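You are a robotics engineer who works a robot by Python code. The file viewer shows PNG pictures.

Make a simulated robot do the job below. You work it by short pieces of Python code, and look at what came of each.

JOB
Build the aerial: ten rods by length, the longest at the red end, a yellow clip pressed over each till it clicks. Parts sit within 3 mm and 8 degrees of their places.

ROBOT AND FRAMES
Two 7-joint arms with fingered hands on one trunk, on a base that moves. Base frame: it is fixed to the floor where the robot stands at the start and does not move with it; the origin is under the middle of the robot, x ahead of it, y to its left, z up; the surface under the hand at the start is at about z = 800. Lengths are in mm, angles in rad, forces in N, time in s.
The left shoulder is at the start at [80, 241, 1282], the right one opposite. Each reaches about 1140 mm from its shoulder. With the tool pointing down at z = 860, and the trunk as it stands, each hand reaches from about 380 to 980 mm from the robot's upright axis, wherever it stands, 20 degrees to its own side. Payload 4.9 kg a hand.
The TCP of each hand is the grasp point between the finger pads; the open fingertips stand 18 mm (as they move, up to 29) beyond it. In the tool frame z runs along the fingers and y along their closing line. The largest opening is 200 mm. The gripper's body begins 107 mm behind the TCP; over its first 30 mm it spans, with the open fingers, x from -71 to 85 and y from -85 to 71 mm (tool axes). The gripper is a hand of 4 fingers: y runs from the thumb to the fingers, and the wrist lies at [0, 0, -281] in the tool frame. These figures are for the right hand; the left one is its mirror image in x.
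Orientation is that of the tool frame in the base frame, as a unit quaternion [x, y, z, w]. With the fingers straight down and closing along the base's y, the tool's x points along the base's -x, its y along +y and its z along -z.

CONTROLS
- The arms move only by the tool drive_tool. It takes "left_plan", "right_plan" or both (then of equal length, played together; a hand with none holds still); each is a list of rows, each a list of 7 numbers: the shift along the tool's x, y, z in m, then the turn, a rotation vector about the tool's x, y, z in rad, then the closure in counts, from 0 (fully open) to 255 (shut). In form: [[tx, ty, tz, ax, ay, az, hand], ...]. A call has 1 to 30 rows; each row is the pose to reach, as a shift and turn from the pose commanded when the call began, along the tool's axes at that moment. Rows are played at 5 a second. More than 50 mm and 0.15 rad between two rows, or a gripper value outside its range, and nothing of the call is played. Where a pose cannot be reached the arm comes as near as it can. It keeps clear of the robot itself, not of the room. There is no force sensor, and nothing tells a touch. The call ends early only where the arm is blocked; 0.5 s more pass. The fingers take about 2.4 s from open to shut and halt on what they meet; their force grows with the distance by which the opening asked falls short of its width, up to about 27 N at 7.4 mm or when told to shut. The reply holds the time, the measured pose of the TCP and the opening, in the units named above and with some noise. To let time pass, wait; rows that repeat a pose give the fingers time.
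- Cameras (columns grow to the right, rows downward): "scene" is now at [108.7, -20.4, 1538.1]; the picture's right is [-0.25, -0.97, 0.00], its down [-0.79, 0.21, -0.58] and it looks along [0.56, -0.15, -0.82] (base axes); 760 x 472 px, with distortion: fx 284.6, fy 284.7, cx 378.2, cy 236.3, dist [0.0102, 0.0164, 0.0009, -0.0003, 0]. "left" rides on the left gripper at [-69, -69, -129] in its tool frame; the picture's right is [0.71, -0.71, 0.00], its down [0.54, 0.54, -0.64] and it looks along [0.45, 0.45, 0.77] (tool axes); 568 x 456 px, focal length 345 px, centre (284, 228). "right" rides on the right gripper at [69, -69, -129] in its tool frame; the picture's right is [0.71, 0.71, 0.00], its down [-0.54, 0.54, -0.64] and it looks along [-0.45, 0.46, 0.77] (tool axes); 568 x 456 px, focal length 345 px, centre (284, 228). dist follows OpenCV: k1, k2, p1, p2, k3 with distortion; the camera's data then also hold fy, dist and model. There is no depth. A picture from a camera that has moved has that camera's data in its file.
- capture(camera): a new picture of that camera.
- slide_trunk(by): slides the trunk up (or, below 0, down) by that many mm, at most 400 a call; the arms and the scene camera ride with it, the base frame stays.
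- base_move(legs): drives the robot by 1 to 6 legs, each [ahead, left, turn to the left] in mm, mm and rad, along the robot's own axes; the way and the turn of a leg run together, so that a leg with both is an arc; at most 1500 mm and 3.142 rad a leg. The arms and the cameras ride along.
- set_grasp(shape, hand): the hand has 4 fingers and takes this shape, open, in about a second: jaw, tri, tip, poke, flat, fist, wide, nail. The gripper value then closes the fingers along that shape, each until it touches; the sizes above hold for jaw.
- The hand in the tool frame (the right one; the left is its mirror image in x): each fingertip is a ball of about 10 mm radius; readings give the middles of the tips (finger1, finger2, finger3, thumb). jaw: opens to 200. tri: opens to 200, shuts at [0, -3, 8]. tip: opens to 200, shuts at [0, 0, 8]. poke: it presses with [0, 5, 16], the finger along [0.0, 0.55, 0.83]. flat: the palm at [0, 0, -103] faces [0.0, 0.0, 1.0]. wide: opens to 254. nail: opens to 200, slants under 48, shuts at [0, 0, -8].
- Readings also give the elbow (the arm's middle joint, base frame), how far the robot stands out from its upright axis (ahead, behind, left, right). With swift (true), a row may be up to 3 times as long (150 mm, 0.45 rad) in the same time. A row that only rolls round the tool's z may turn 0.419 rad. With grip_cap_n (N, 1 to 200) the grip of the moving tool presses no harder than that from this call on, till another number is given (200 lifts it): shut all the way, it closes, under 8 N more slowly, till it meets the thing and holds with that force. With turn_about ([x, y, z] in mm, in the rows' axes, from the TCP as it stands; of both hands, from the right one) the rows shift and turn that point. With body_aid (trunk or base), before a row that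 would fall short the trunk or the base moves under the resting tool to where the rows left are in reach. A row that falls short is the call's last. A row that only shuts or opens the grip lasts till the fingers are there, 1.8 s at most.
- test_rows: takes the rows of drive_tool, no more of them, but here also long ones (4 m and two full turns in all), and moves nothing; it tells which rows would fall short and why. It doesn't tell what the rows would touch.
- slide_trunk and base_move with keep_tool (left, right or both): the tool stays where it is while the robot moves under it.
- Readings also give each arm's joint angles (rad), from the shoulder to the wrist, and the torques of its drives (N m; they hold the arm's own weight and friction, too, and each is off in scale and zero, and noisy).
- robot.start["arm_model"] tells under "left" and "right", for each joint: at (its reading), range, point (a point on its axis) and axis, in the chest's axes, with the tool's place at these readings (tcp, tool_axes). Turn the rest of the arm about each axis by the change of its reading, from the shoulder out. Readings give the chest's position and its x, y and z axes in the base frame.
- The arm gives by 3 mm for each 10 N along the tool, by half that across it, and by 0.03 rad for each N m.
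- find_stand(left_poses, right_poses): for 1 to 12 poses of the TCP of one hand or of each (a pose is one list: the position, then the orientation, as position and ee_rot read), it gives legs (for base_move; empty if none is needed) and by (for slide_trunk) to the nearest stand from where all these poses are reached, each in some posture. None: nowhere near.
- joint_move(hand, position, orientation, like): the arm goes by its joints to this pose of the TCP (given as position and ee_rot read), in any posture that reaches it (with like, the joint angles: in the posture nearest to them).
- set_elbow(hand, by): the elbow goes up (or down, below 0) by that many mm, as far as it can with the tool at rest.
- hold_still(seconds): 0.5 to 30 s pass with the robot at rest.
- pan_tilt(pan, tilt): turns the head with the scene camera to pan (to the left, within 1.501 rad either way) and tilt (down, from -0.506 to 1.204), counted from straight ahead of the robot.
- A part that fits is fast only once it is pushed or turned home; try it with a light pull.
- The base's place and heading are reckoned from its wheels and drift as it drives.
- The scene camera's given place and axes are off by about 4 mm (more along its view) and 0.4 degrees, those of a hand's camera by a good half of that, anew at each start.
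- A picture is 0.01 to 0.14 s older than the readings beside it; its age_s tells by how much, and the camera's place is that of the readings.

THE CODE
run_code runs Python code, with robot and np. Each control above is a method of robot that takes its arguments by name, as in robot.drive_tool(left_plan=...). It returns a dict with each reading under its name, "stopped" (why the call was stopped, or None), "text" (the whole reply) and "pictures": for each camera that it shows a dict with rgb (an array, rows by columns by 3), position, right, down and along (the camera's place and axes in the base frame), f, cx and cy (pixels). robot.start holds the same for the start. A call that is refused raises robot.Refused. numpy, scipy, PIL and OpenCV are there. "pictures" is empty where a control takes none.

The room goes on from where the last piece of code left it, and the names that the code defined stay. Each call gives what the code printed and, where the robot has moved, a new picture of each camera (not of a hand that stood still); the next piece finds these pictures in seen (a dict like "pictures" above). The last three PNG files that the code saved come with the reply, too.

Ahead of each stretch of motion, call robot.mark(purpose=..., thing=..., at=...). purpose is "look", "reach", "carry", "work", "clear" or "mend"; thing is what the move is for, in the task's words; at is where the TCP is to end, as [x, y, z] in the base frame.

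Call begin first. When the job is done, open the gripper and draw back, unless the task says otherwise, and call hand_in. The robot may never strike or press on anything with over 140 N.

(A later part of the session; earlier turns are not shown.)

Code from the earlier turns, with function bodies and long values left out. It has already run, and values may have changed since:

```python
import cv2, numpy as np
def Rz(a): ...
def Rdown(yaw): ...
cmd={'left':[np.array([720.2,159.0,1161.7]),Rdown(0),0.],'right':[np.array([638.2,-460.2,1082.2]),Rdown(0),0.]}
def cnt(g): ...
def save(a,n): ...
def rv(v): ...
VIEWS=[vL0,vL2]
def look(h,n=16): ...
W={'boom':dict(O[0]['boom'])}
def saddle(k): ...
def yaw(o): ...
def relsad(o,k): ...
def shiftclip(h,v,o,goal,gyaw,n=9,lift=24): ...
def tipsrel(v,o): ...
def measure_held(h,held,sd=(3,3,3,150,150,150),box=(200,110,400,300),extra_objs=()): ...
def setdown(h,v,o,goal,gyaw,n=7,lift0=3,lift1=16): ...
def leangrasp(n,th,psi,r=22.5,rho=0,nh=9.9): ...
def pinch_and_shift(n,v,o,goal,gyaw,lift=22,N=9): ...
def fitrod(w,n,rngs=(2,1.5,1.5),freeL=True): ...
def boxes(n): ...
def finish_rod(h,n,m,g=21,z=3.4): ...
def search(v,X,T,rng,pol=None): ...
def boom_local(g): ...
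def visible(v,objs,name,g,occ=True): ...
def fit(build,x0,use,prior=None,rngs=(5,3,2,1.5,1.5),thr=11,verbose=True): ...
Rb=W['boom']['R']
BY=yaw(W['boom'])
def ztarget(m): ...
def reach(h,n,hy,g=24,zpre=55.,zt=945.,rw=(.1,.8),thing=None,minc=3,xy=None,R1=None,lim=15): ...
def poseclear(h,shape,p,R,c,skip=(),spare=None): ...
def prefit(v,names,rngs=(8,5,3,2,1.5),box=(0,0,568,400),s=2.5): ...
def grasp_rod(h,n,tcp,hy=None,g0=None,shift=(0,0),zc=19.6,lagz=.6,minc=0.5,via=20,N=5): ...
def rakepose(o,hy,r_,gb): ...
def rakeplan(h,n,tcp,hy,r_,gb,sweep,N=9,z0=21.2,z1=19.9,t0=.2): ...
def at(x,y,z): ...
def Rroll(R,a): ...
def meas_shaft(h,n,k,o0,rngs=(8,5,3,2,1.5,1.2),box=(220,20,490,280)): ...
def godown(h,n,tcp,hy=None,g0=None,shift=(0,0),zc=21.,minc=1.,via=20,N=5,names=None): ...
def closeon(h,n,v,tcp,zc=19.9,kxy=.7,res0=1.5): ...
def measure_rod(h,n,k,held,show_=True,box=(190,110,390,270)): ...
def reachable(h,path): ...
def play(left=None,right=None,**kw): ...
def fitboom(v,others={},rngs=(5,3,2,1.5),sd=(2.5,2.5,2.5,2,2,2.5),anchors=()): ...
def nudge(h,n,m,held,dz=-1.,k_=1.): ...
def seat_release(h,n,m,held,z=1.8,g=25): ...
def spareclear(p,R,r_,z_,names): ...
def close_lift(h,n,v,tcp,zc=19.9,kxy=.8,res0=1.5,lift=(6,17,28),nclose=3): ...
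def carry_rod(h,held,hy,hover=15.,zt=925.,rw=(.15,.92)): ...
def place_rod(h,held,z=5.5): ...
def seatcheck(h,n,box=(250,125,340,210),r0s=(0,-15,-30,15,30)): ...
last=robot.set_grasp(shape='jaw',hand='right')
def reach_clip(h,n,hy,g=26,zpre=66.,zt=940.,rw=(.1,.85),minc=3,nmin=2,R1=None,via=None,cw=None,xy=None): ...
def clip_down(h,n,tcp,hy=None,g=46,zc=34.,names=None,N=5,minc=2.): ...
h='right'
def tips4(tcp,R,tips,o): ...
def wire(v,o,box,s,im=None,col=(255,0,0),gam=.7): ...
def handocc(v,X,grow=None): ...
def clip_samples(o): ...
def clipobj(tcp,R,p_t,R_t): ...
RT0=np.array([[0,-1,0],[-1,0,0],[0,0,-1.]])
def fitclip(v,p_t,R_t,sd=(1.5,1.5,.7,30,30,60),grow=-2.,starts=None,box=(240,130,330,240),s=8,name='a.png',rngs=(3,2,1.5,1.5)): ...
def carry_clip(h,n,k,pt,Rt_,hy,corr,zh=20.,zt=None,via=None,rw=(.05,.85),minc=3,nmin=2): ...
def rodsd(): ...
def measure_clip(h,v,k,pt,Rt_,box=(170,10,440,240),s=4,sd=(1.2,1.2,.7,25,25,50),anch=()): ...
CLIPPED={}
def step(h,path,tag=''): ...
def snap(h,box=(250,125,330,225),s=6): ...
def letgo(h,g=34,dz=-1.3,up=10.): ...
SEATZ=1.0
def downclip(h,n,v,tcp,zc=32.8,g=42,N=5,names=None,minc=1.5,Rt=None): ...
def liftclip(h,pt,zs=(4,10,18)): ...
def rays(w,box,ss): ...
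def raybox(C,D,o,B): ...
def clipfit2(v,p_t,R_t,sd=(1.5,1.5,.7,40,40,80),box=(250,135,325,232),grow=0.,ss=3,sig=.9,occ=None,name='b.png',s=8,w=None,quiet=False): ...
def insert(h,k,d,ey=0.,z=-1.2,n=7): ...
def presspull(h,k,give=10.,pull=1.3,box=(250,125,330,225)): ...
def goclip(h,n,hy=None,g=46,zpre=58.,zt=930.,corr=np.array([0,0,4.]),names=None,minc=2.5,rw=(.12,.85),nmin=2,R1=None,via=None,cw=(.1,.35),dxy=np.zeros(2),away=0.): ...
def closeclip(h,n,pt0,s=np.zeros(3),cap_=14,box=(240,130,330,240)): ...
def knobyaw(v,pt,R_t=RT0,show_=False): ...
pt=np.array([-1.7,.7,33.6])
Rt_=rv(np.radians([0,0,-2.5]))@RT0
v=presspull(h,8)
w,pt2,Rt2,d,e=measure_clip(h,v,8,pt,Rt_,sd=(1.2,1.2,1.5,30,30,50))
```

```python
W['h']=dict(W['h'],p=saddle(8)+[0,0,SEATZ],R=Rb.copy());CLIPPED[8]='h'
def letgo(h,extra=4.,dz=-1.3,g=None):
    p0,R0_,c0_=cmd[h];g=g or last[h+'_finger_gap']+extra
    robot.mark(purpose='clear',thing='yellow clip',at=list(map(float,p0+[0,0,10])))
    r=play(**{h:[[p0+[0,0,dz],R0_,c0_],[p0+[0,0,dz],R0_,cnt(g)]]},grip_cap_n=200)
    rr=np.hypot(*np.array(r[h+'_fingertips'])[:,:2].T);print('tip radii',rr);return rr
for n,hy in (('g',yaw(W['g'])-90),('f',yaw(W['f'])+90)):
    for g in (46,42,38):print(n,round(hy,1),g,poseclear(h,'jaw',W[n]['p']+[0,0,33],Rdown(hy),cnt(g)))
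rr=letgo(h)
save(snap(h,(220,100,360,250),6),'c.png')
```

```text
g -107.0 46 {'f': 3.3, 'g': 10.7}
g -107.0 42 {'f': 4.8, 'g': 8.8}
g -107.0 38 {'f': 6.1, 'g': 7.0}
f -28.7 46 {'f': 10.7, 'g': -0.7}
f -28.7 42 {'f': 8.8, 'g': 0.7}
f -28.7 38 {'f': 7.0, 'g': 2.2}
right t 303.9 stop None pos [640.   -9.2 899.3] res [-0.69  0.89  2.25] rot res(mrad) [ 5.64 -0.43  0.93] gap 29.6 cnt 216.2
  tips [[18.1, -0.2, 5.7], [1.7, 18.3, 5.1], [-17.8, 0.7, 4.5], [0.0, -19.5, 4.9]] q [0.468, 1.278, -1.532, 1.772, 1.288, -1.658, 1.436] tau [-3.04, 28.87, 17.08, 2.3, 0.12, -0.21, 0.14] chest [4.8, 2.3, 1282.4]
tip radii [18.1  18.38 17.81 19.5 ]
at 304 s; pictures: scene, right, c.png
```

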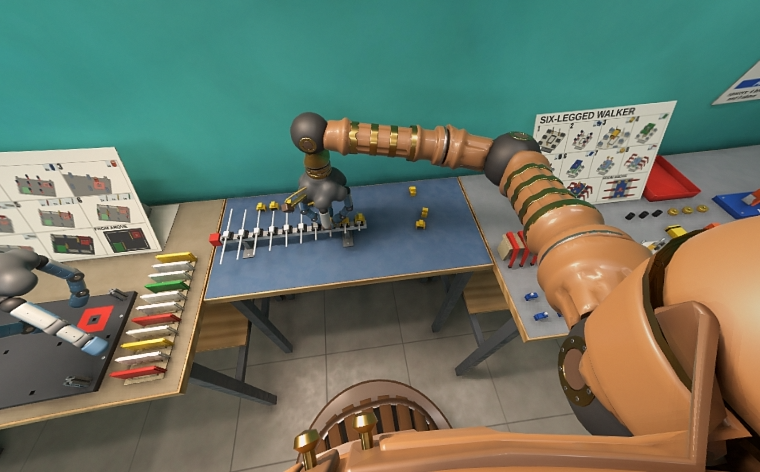

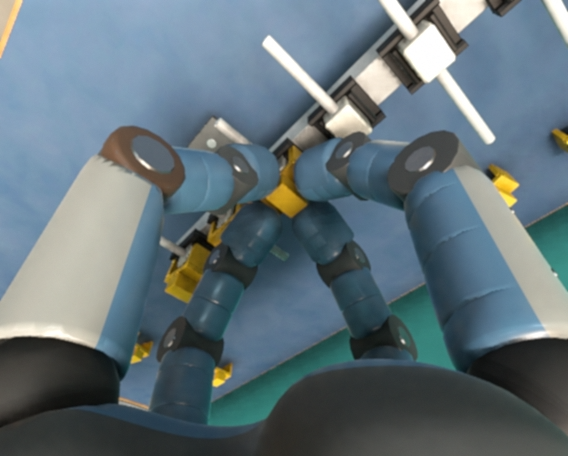

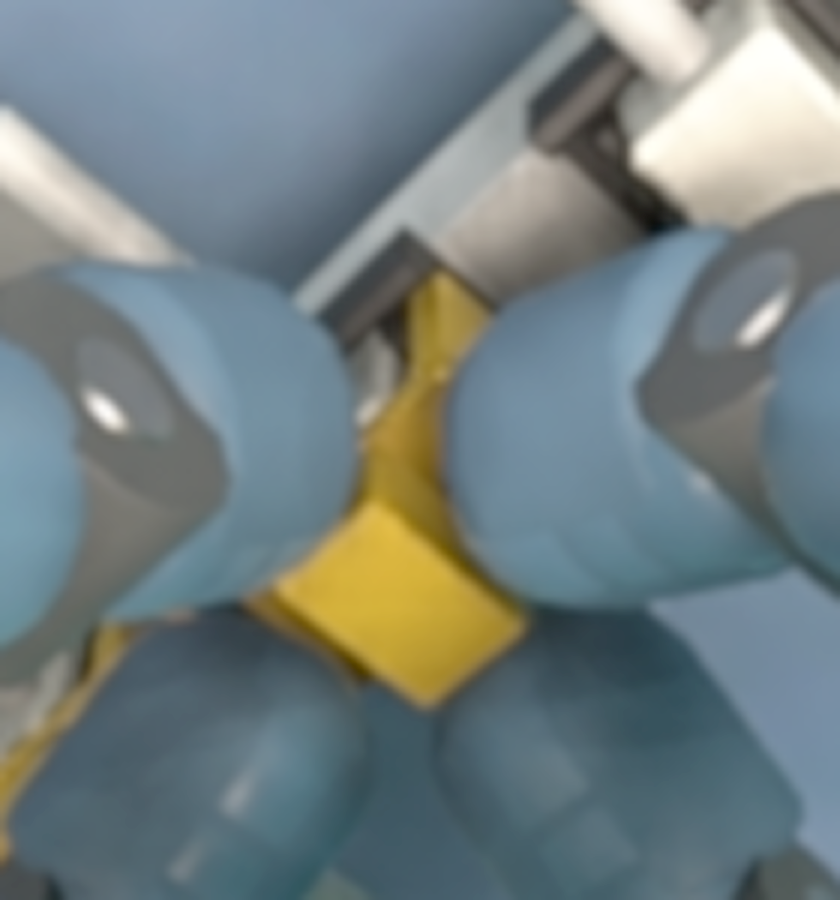

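```python
p0,R0_,c0_=cmd[h]
play(right=[[p0+Rb@[0,.5,.8],R0_,cnt(35)]])
save(snap(h,(220,100,360,250),6),'c.png')
```

```text
right t 304.8 stop None pos [640.3  -8.8 899.6] res [-0.45  0.8   1.75] rot res(mrad) [4.34 1.09 0.93] gap 34.7 cnt 210.4
  tips [[19.6, 0.6, 4.3], [1.4, 18.9, 4.5], [-20.2, 0.2, 4.7], [-0.3, -21.7, 4.6]] q [0.466, 1.279, -1.531, 1.772, 1.288, -1.658, 1.438] tau [-1.72, 29.22, 17.05, 2.45, -0.07, -0.44, 0.16] chest [4.8, 2.5, 1282.3]
at 305 s; pictures: scene, right, c.png
```

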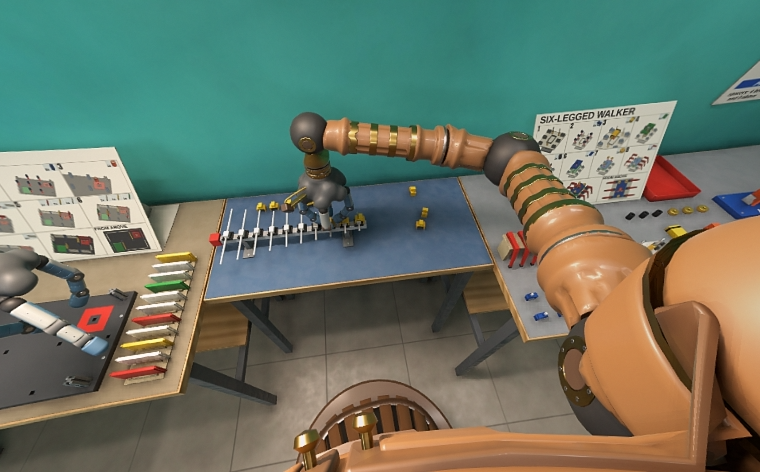

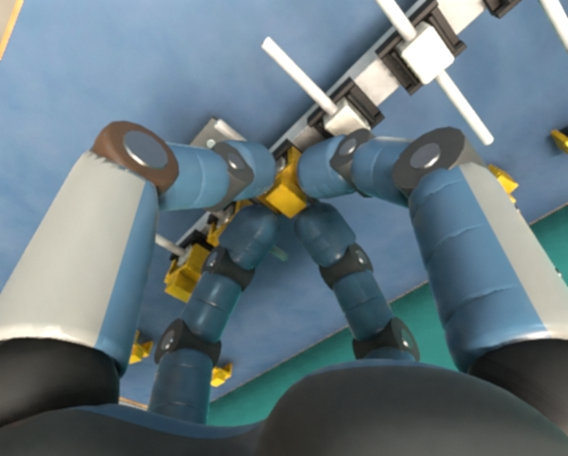

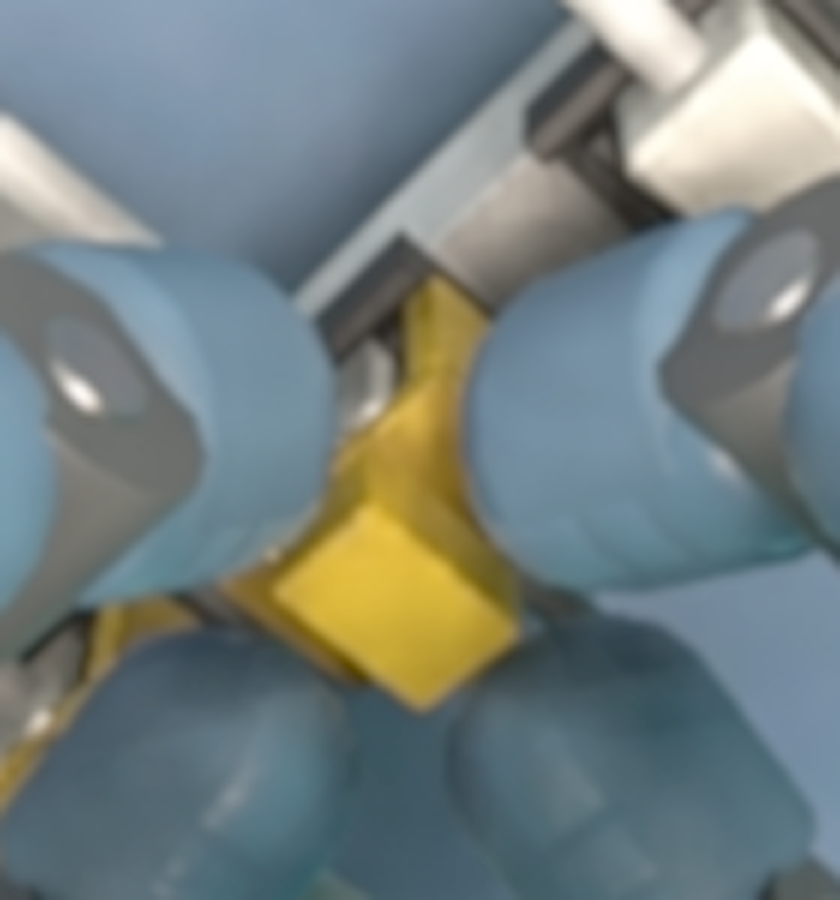

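```python
v=look(h,24);w=fitboom(v,others=dict(rodsd(),**{n:W[n] for n in CLIPPED.values()}))
print('tcp rel saddle',Rb.T@(w['tcp'][0]-saddle(8)),'cmd',Rb.T@(cmd[h][0]-saddle(8)))
for i,cz in ((140,912.41),(141,893.91),(142,898.35)):
    w_=fitboom(VIEWS[i],others=dict(rodsd(),**{n:W[n] for n in CLIPPED.values()}));print(i,Rb.T@(w_['tcp'][0]-saddle(8)),'cmd z',cz-saddle(8)[2])
```

```text
view 143 given cam in tool [ 1.27 -1.74  0.01] base [-1.53  1.52 -0.  ] rot [-1.49 -3.16 -3.01]
  boom fit 94 0.07 correction [-1.13  2.1   3.23 -0.35 -0.5  -0.03] others [(94, np.float64(0.0)), (94, np.float64(0.0)), (94, np.float64(0.0)), (65, np.float64(2.5)), (52, np.float64(0.1))]
tcp rel saddle [-0.84  2.24 36.12] cmd [ 1.08 -0.44 31.14]
  boom fit 89 0.12 correction [-0.91  3.05  4.55 -0.86 -0.73  2.7 ] others [(89, np.float64(0.0)), (89, np.float64(0.0)), (89, np.float64(0.0)), (77, np.float64(0.1)), (50, np.float64(3.9))]
140 [-0.76  1.79 51.24] cmd z 45.69992324586792
  boom fit 90 0.09 correction [-0.55  2.53  4.69 -0.66 -0.5  -0.37] others [(90, np.float64(0.0)), (90, np.float64(0.0)), (90, np.float64(0.0)), (90, np.float64(0.0)), (65, np.float64(2.1))]
141 [-0.14  2.16 35.08] cmd z 27.19992324586792
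  boom fit 88 0.09 correction [-0.5   2.55  4.51 -0.51 -0.46  0.24] others [(88, np.float64(0.0)), (88, np.float64(0.0)), (88, np.float64(0.0)), (88, np.float64(0.0)), (66, np.float64(2.3))]
142 [-0.07  1.99 34.9 ] cmd z 31.639923245867976
at 305 s; pictures: none, as the robot has not moved
```

```python
v,tcp=goclip(h,'g',hy=yaw(W['g'])-90,names='gfe',away=1.0,zpre=60)
```

```text
right rows 10 clearance {'h': (10.3, 0, (0, -27, 7)), 'i': (2.7, 0, (-27, 0, 7))}
right t 307.7 stop None pos [ 612.7 -289.2  857.6] res [ 0.12 -0.77 -0.33] rot res(mrad) [ 3.21  2.38 -0.71] gap 47.7 cnt 196.4
  tips [[33.5, 0.0, 8.2], [1.0, 31.8, 8.7], [-32.0, -0.1, 7.3], [-0.3, -32.0, 8.4]] q [1.063, 1.229, -1.646, 1.955, 1.229, -1.628, 1.19] tau [-2.87, 26.71, 16.68, 3.69, -0.11, -0.35, 0.11] chest [4.4, 2.1, 1282.7]
view 144 given cam in tool [ 0.52 -1.61 -1.71] base [-1.39  0.96  1.72] rot [-2.22 -0.77 -0.67]
  fit: [(0, 'g', 82, 0.17), (0, 'f', 34, 0.21), (0, 'e', 30, 0.2)]
   zt [800.75] +- [1.44]
   g513 [ 611.58 -291.25  -18.79] +- [0.67 0.86 0.54]
   f8 [ 657.15 -322.75 -123.06] +- [0.92 1.1  1.38]
   e680 [ 758.03 -313.47  -95.96] +- [1.62 1.05 1.74]
   v0 [ 0.01  0.01  0.   -0.24  0.22  0.02] +- [0.5  0.5  0.49 1.47 1.48 1.5 ]
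g shift [-1.01 -2.82] -1.8 local [   6.21 -577.81] -11.8
f shift [-2.54 -2.6 ] -4.3 local [  55.26 -603.57] -116.1
e shift [-2.19  1.74] 1.0 local [ 154.28 -582.15] -89.0
dz [0.   0.   0.18] clip in tool [-2.42 -0.29 56.85] yaw -1.7930944413018892
at 308 s; pictures: scene, right, a.png
```

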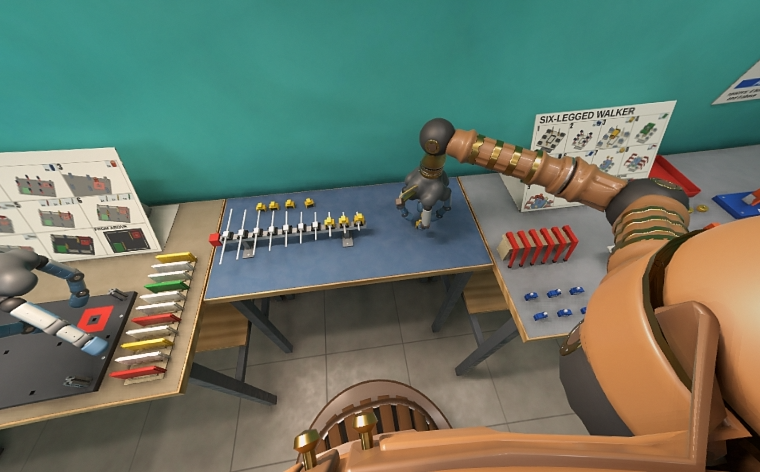

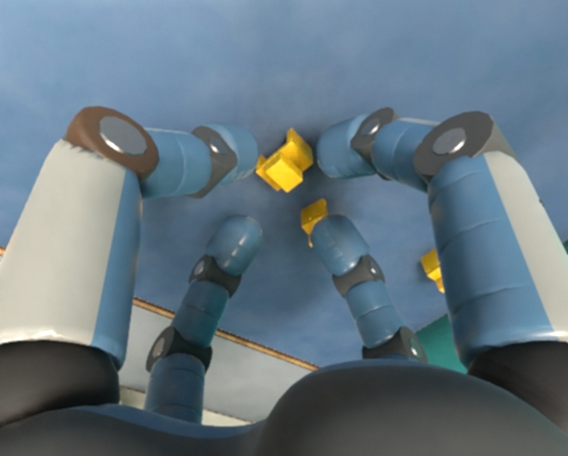

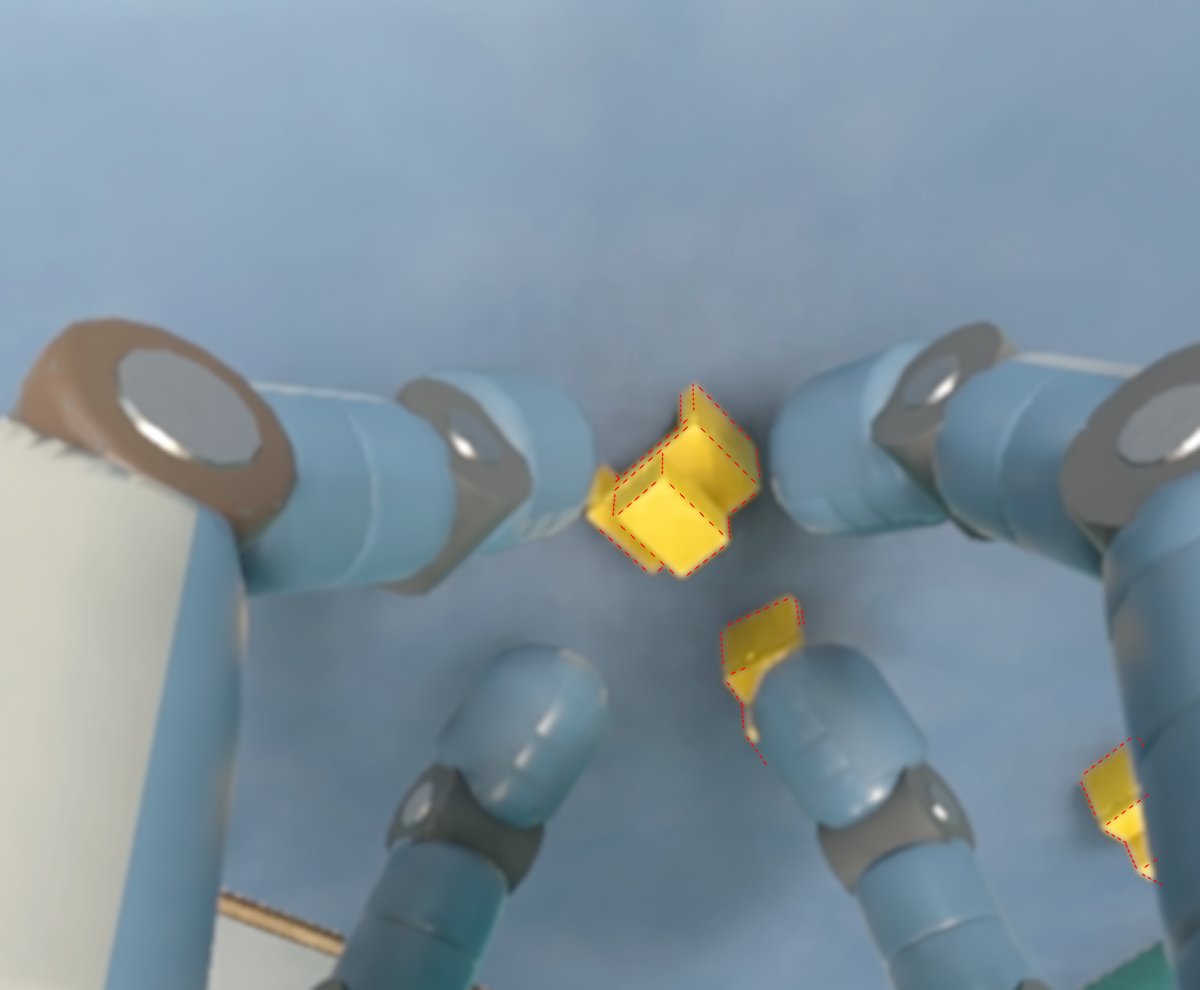

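```python
W['f']=dict(W['f'],R=Rz(BY-113))
v,tcp=downclip(h,'g',v,tcp,names='gf',g=41,zc=32.2)
```

```text
right rows 5 clearance {'f': (4.2, 4, (0, 40, -5)), 'g': (7.4, 4, (-30, 0, 8)), 'table': (14.2, 4, (30, 0, 8))}
right t 309.1 stop None pos [ 611.6 -289.6  833.5] res [ 0.51 -0.03  0.22] rot res(mrad) [3.71 5.12 3.39] gap 41.4 cnt 202.7
  tips [[26.2, -0.5, 7.4], [-0.2, 26.7, 6.1], [-27.0, -0.5, 6.5], [-0.1, -29.7, 6.4]] q [1.07, 1.203, -1.681, 1.936, 1.194, -1.599, 1.204] tau [-2.91, 25.02, 16.39, 3.7, -0.07, -0.21, 0.05] chest [3.7, 0.7, 1283.2]
view 145 given cam in tool [-0.37 -1.46 -0.55] base [-1.5   0.11  0.56] rot [ 1.79 -1.3   0.6 ]
  fit: [(0, 'g', 73, 0.2), (0, 'f', 4, 0.06)]
   zt [800.1] +- [1.22]
   g880 [ 611.8  -291.79  -19.06] +- [0.65 0.85 0.48]
   f854 [ 658.23 -322.4  -115.4 ] +- [1.16 1.42 3.93]
   v0 [-0.    0.    0.02 -0.04  0.1  -0.01] +- [0.5  0.5  0.49 1.48 1.48 1.5 ]
g shift [ 0.22 -0.54] -0.3 local [   6.5  -578.32] -12.1
f shift [1.09 0.36] 4.6 local [  56.3  -603.08] -108.4
dz [0.   0.   0.83] clip in tool [-2.08  1.08 33.39] yaw -0.5093269249695709 height by the first dz 32.75061537013357
at 309 s; pictures: scene, right, a.png
```

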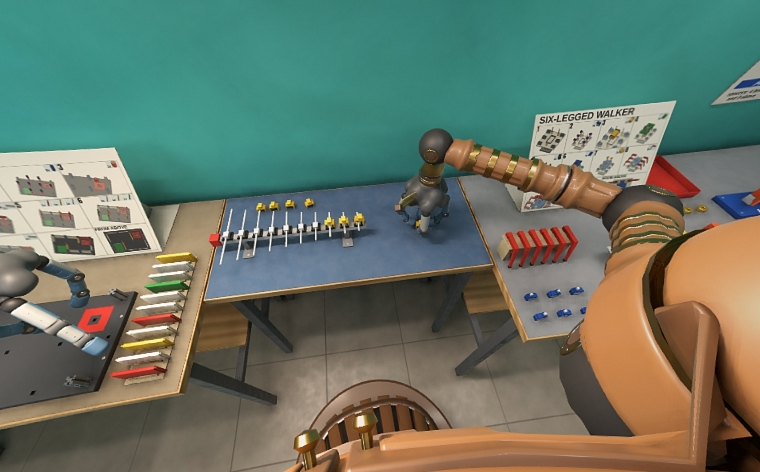

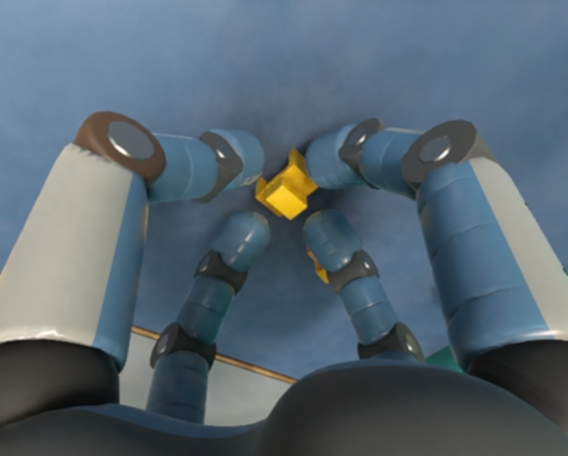

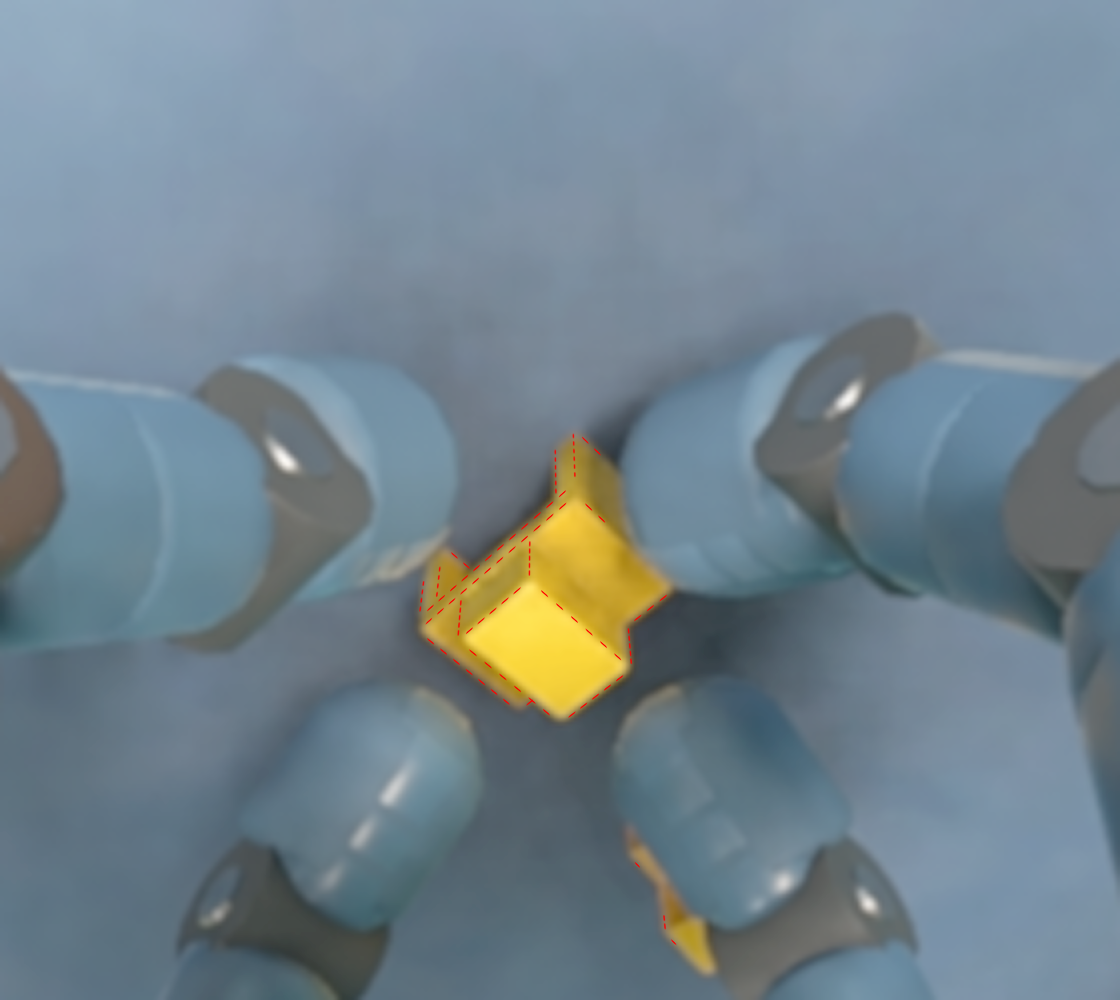

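```python
W['f']=dict(W['f'],R=Rz(BY-113))
v,pt,Rt2=closeclip(h,'g',np.array([-1.2,.7,33.2]),s=np.array([-1.1,.2,.6]));knobyaw(v,pt);
```

```text
right t 311.2 stop None pos [ 610.4 -290.   832. ] res [-0.53  0.68 -0.28] rot res(mrad) [3.71 5.12 3.39] gap 24.9 cnt 237.1
  tips [[17.1, 0.0, 4.7], [0.5, 14.9, 5.1], [-15.9, -0.1, 4.7], [-0.1, -18.4, 5.5]] q [1.072, 1.203, -1.682, 1.934, 1.194, -1.597, 1.201] tau [-3.42, 26.09, 16.82, 3.8, 0.05, -0.28, 0.1] chest [3.7, 0.7, 1283.2]
view 146 given cam in tool [-0.49  0.05 -0.96] base [-0.1  -0.49  0.96] rot [ 1.68 -1.06 -1.2 ]
  clip fit 32 0.17 in tool [-1.04  0.44 33.36] rot(deg, tool) [ 0.53  0.05 -1.42] sd [ 0.35  0.47  0.64 14.14 10.54 16.91] others [(31, 0.15, np.float64(0.1)), (31, 0.15, np.float64(0.1)), (32, 0.2, np.float64(0.2)), (32, 0.24, np.float64(0.2))]
  knob yaw (deg, rms, n, offset px) [(2.1, 0.1, 14.0, 0.43), (0.7, 0.11, 11.0, -0.52)]
at 311 s; pictures: scene, right, a.png
```

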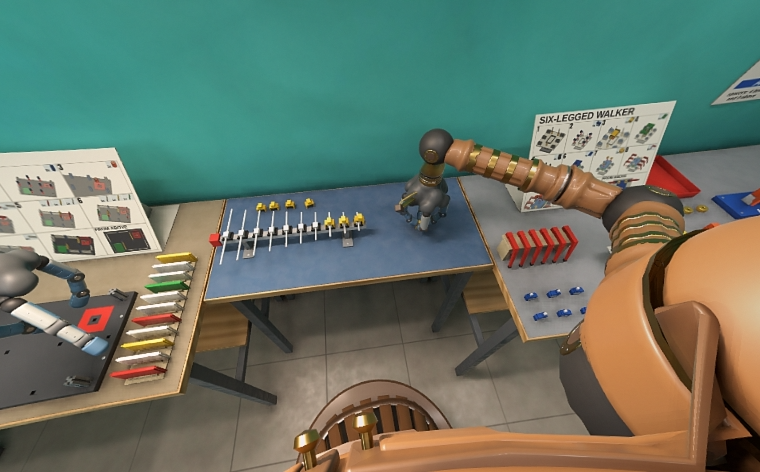

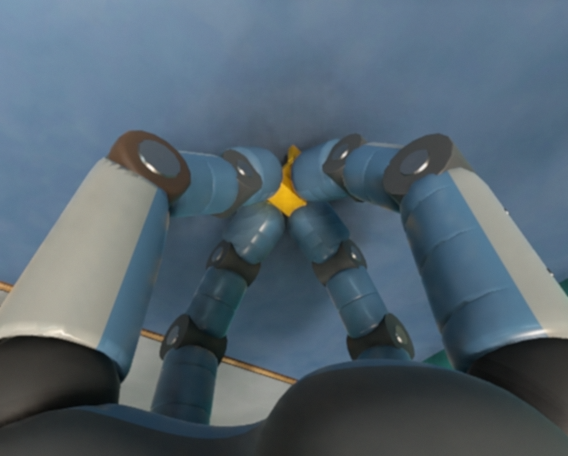

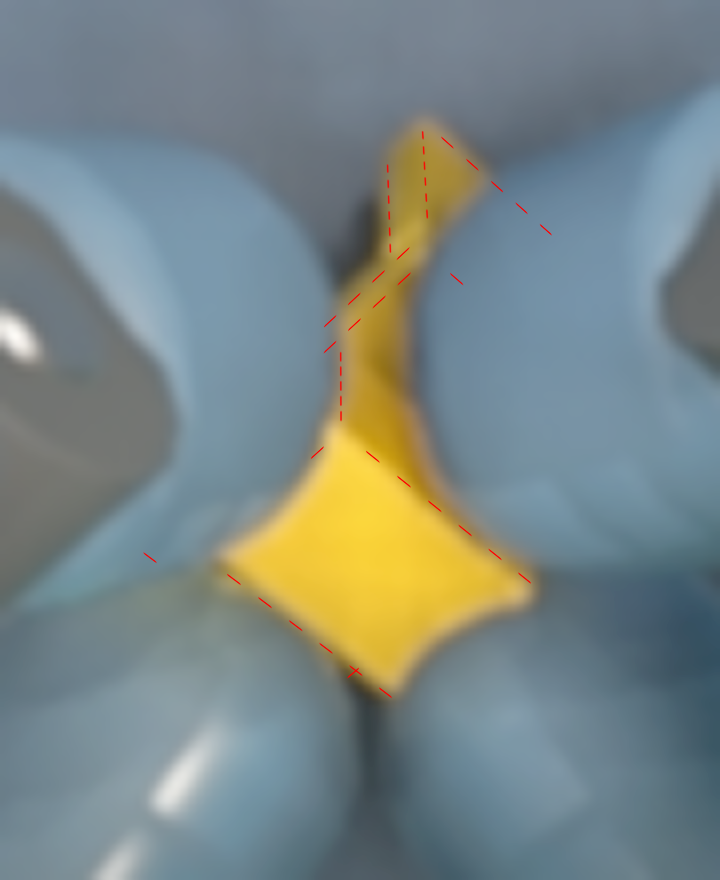

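```python
pt=np.array([-1.2,.55,33.9]);Rt_=RT0.copy()
v=carry_clip(h,'g',7,pt,Rt_,BY-90,np.array([-1.2,2.6,5.0]),zh=17,zt=958,rw=(.12,.88),nmin=14)
w,pt2,Rt2,d,e=measure_clip(h,v,7,pt,Rt_);knobyaw(v,pt2);
```

```text
right rows 14 clearance {'table': (5.2, 0, (10, 7, 31)), 'h': (14.2, 13, (-13, -6, 31)), 'G': (5.2, 13, (10, 7, 31)), 'boom': (10.8, 13, (10, 7, 31))}
right t 314.5 stop None pos [644.2  31.1 913.9] res [-1.42 -0.26  1.29] rot res(mrad) [ 0.34  5.64 -3.16] gap 24.8 cnt 237.2
  tips [[17.1, 0.0, 4.7], [0.5, 14.9, 5.1], [-15.9, -0.1, 4.7], [-0.1, -18.4, 5.5]] q [0.372, 1.302, -1.504, 1.705, 1.314, -1.667, 1.436] tau [-2.85, 29.85, 17.24, 2.28, -0.06, -0.08, 0.21] chest [5.5, 3.2, 1282.5]
view 147 given cam in tool [ 0.89 -1.05 -0.43] base [-0.93  1.01  0.44] rot [ 0.15 -1.67  1.62]
  boom fit 94 0.1 correction [-0.11  2.79  4.04 -0.69 -0.74  1.49] others [(94, np.float64(0.0)), (94, np.float64(0.0)), (94, np.float64(0.0)), (94, np.float64(0.0)), (49, np.float64(3.5))]
  clip fit 39 0.13 in tool [-0.85  0.24 33.93] rot(deg, tool) [ 0.45  0.89 -0.7 ] sd [ 0.38  0.47  0.64 15.86 12.27 16.74] others [(39, 0.14, np.float64(0.0)), (39, 0.14, np.float64(0.0)), (39, 0.14, np.float64(0.0)), (39, 0.14, np.float64(0.0))]
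clip rel saddle [-0.79  0.2  17.29] [ 0.61 -0.72 -0.84]
by the prior grip [-0.48 -0.15 17.33] [-0.1  -0.28  0.05]
  knob yaw (deg, rms, n, offset px) [(1.9, 0.1, 14.0, 1.21), (0.1, 0.08, 14.0, 0.49)]
at 314 s; pictures: scene, right, b.png, a.png
```

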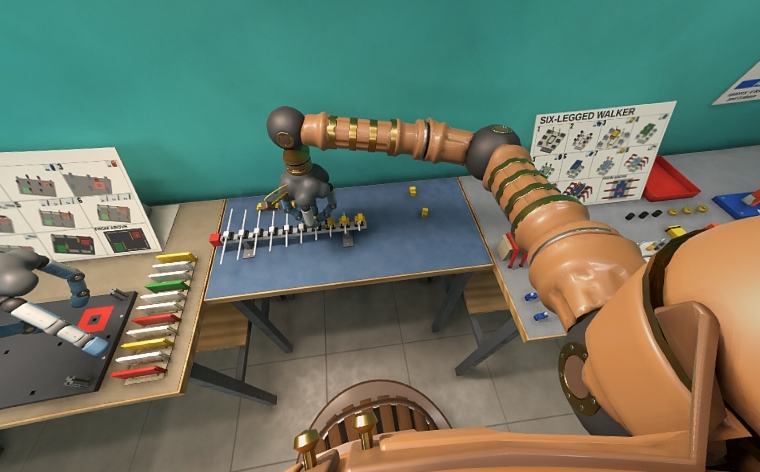

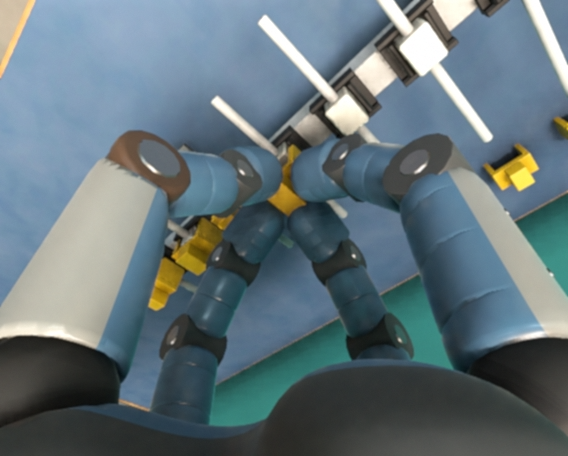

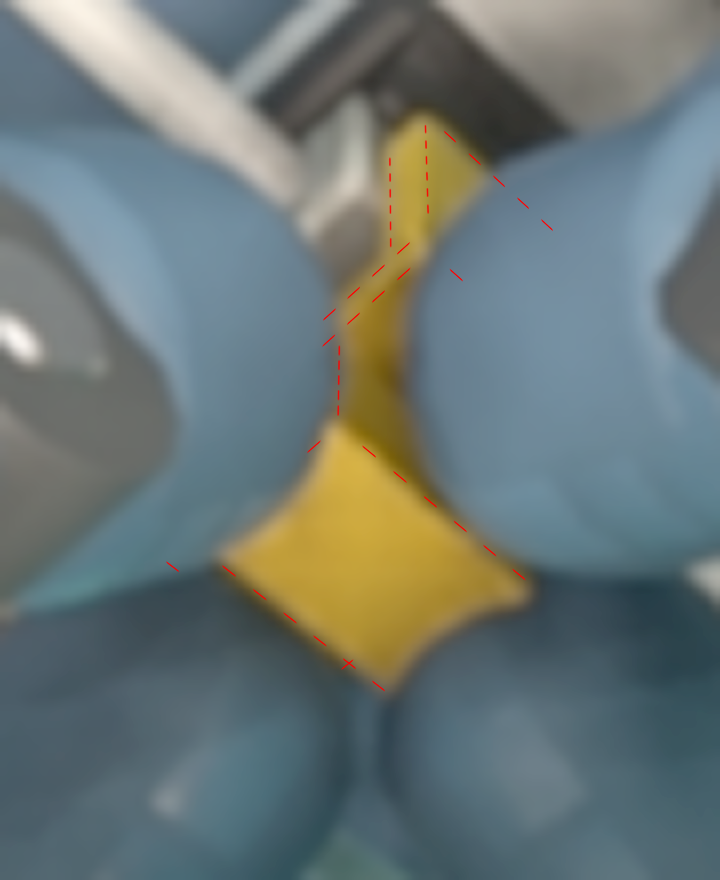

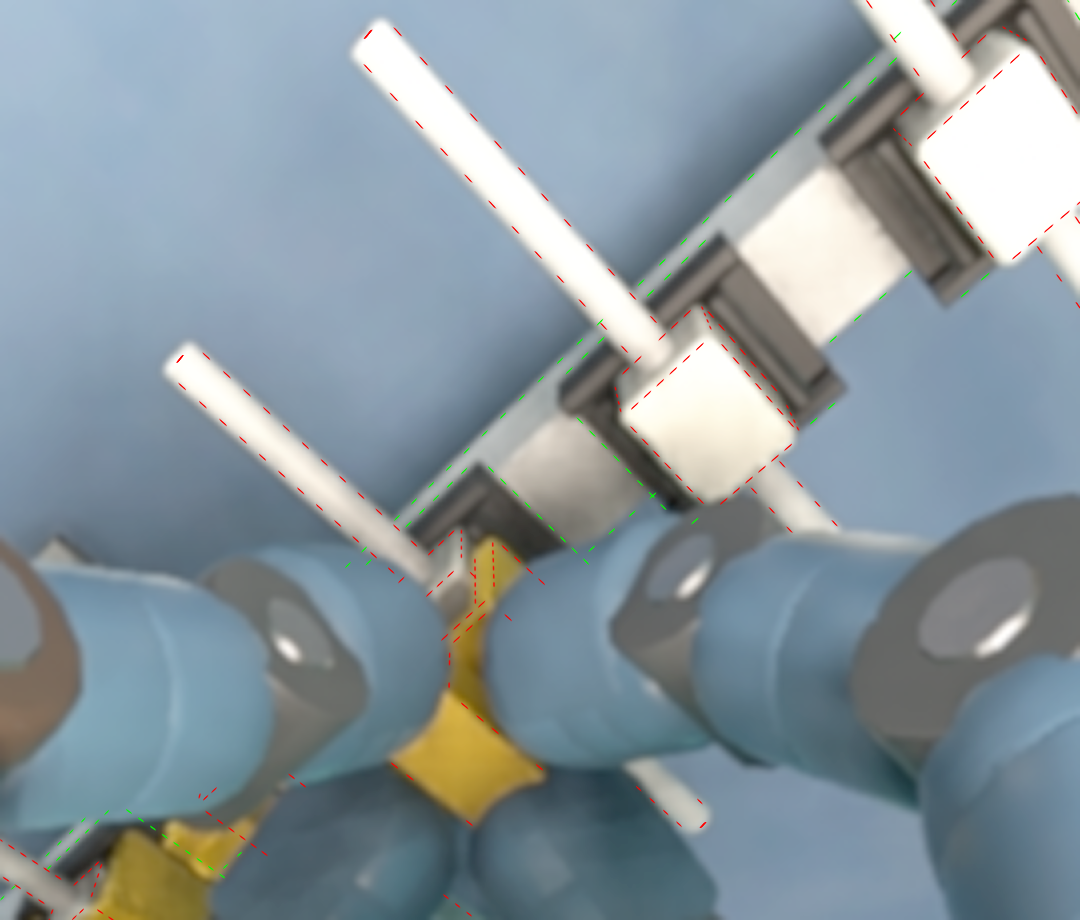

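```python
def seatclip(h,k,d,ey,pt,Rt_,pull=1.1,zmax=3.2):
    v=insert(h,k,np.array(d),ey=ey)
    w,pt2,Rt2,d,e=measure_clip(h,v,k,pt,Rt_,sd=(1.2,1.2,1.5,30,30,50),box=BOXA[h]);z1=w['tcp'][0][2]
    z=relsad(clipobj(*w['tcp'],pt,Rt_),k)[0][2]
    if z>zmax:print('NOT DOWN');return v
    v=presspull(h,k,pull=pull,box=BOXS[h])
    w,pt2,Rt2,d,e=measure_clip(h,v,k,pt,Rt_,sd=(1.2,1.2,1.5,30,30,50),box=BOXA[h]);print('true rise of the hand from light push to pull',round(w['tcp'][0][2]-z1,2),'true-cmd',round(w['tcp'][0][2]-cmd[h][0][2],2));return v
BOXA={'right':(170,10,440,240),'left':(128,10,398,240)};BOXS={'right':(250,125,330,225),'left':(238,125,318,225)}
print('free true-cmd',w['tcp'][0][2]-cmd[h][0][2])
v=seatclip(h,7,[-.1,0.05,17.1],.2,pt,Rt_)
```

```text
free true-cmd 5.32883321469842
right t 316.1 stop None pos [646.5  30.2 899. ] res [ 0.79 -1.1   4.69] rot res(mrad) [1.68 4.14 0.34] gap 24.9 cnt 237.2
  tips [[17.1, 0.0, 4.7], [0.5, 14.9, 5.1], [-15.9, -0.1, 4.7], [-0.1, -18.4, 5.5]] q [0.372, 1.281, -1.517, 1.695, 1.29, -1.651, 1.426] tau [-1.9, 26.12, 14.09, 1.79, 0.01, -0.73, 0.06] chest [5.0, 3.3, 1282.6]
view 148 given cam in tool [ 1.58 -0.95 -1.22] base [-0.74  1.68  1.22] rot [ 0.7  -2.84  0.04]
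  boom fit 94 0.07 correction [-1.55  4.03  3.45 -0.22 -0.47  1.68] others [(94, np.float64(0.0)), (64, np.float64(3.3)), (58, np.float64(4.4)), (57, np.float64(3.2)), (15, np.float64(6.1))]
  clip fit 36 0.17 in tool [-1.24 -0.1  34.47] rot(deg, tool) [ 1.86  0.83 -0.89] sd [ 0.55  0.63  1.09 18.03 15.53 17.52] others [(35, 0.18, np.float64(0.0)), (35, 0.19, np.float64(0.2)), (34, 0.21, np.float64(0.2)), (34, 0.22, np.float64(0.2))]
clip rel saddle [-0.28  0.32  1.28] [ 0.82 -2.07 -0.9 ]
by the prior grip [0.36 0.37 1.84] [-0.08 -0.22 -0.06]
press t 316.8 cmd z 889.0 pos [646.5  30.2 898.7] res [ 0.79 -1.1   9.7 ] tau [-2.56 22.41 10.59  1.08] tips [4.7 5.1 4.7 4.9] [17.1  14.91 15.9  17.11]
pull  t 317.7 cmd z 900.3 pos [646.4  30.  899.3] res [ 0.69 -1.3  -0.95] tau [-1.77 32.56 20.05  3.25] tips [4.7 5.1 4.7 5.9] [17.1  14.91 15.9  17.31]
home 899.2 rise 0.15
view 149 given cam in tool [ 1.88 -0.75 -1.22] base [-0.51  1.96  1.23] rot [-0.15 -1.99 -1.05]
  boom fit 92 0.09 correction [-1.56  4.06  3.39 -0.18 -0.54  0.83] others [(92, np.float64(0.0)), (59, np.float64(4.2)), (60, np.float64(4.2)), (59, np.float64(4.2)), (13, np.float64(6.0))]
  clip fit 36 0.15 in tool [-1.03  0.24 34.52] rot(deg, tool) [ 1.12  0.96 -1.15] sd [ 0.54  0.62  1.09 17.94 15.45 16.94] others [(36, 0.15, np.float64(0.0)), (36, 0.15, np.float64(0.0)), (36, 0.15, np.float64(0.0)), (36, 0.15, np.float64(0.0))]
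clip rel saddle [-0.08  0.39  1.46] [ 1.11 -1.4  -1.11]
by the prior grip [0.23 0.23 2.08] [-0.06 -0.3  -0.14]
true rise of the hand from light push to pull 0.24 true-cmd 2.44
at 318 s; pictures: scene, right, c.png, b.png, a.png
```

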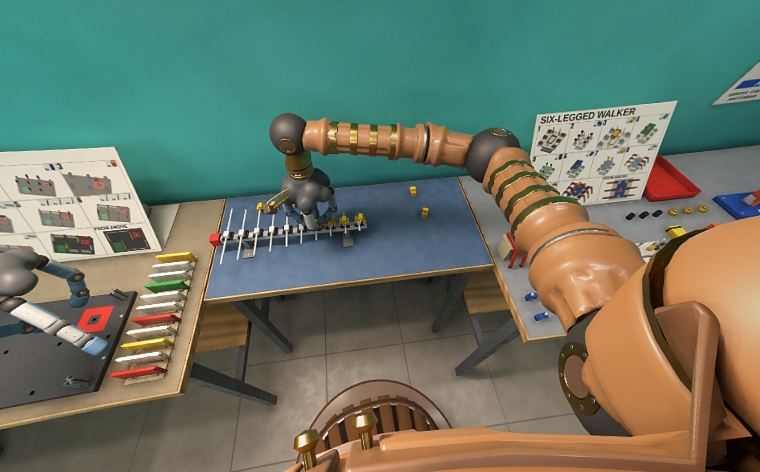

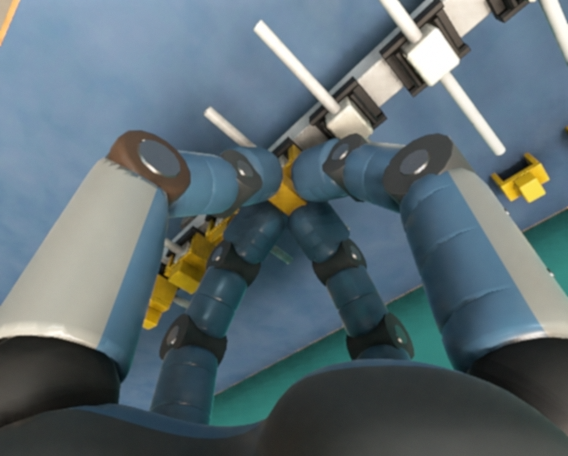

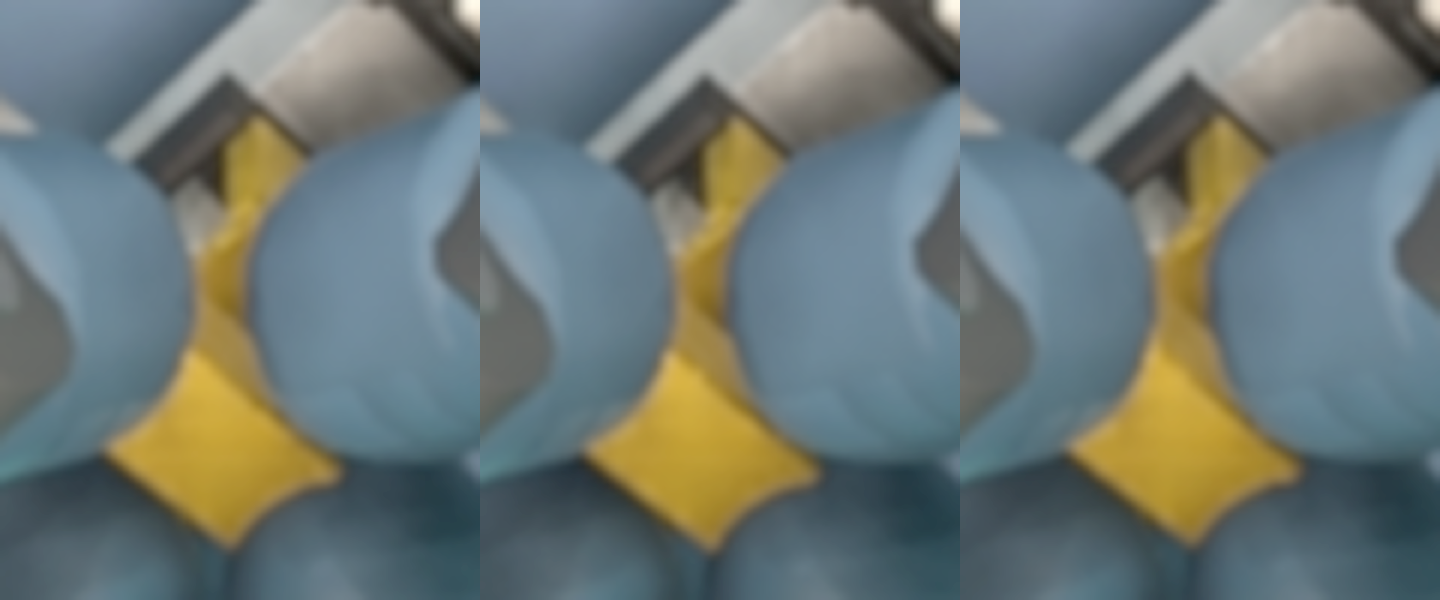

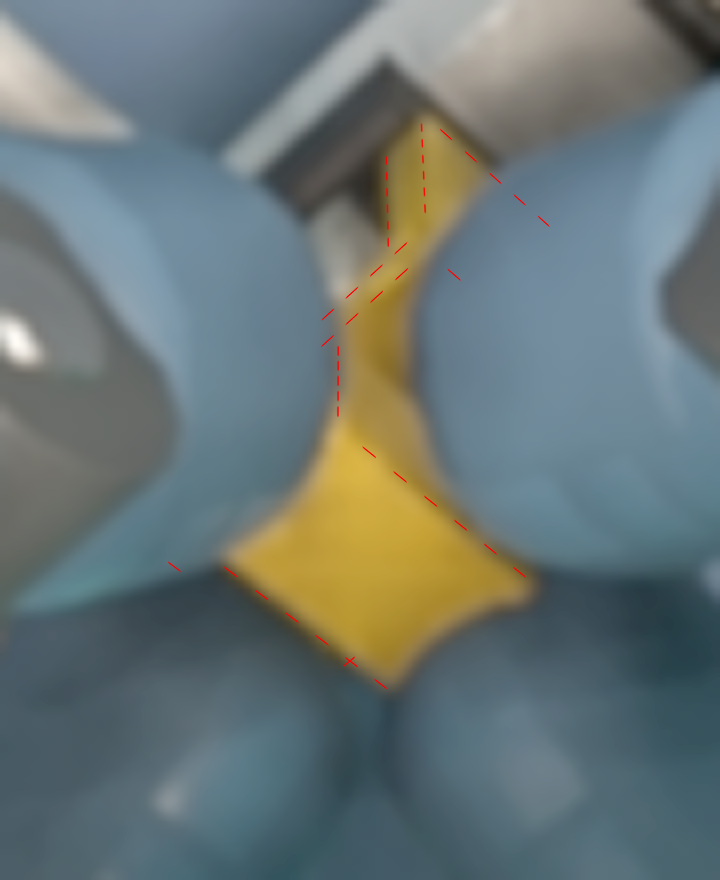

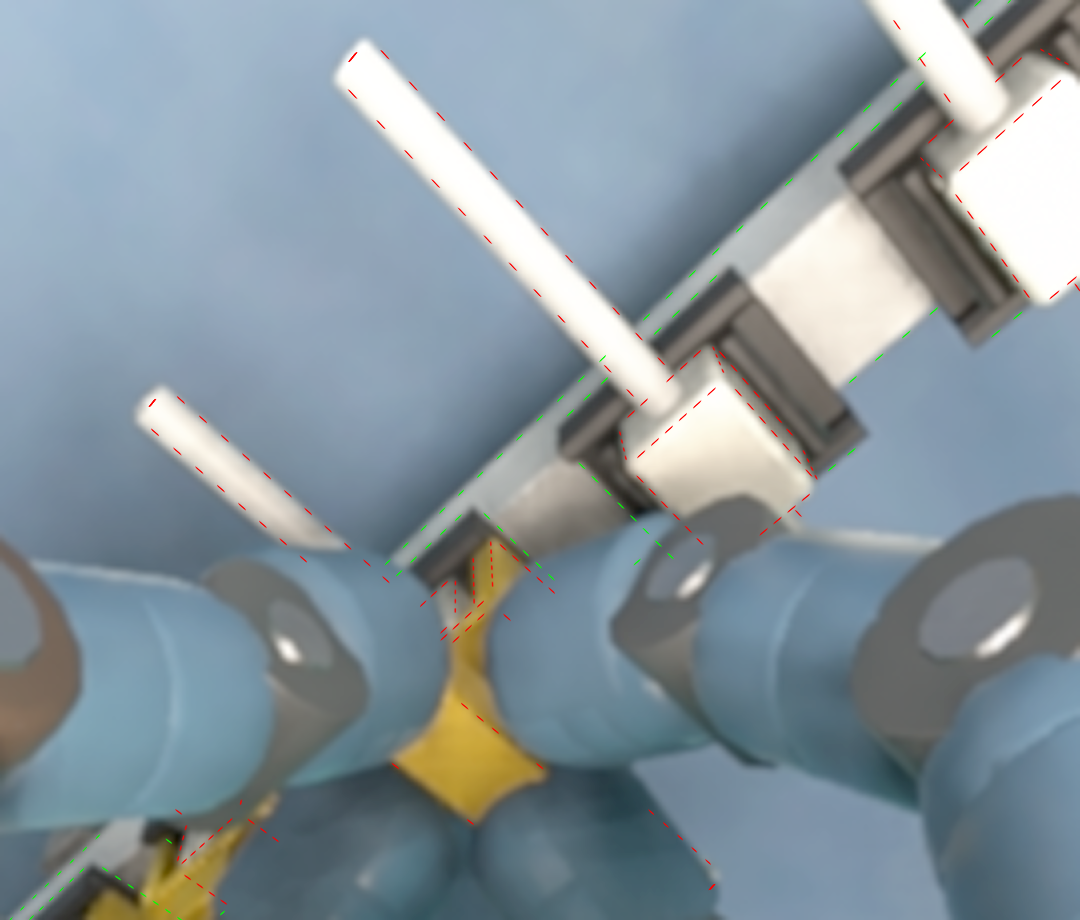

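```python
W['g']=dict(W['g'],p=saddle(7)+[0,0,SEATZ],R=Rb.copy());CLIPPED[7]='g'
rr=letgo(h,g=33,dz=-2.4)
save(snap(h,(220,100,360,250),6),'c.png')
```

```text
right t 319.2 stop None pos [645.   33.3 901.7] res [-0.71  2.    3.85] rot res(mrad) [1.68 4.15 1.66] gap 32.3 cnt 212.9
  tips [[23.7, -0.9, 7.3], [-0.2, 24.0, 7.1], [-21.5, 0.0, 6.3], [0.5, -25.6, 7.9]] q [0.372, 1.293, -1.522, 1.696, 1.3, -1.648, 1.431] tau [-2.4, 30.08, 16.26, 1.75, 0.09, -0.9, 0.03] chest [4.0, 3.0, 1282.3]
tip radii [23.72 24.   21.5  25.6 ]
at 319 s; pictures: scene, right, c.png
```

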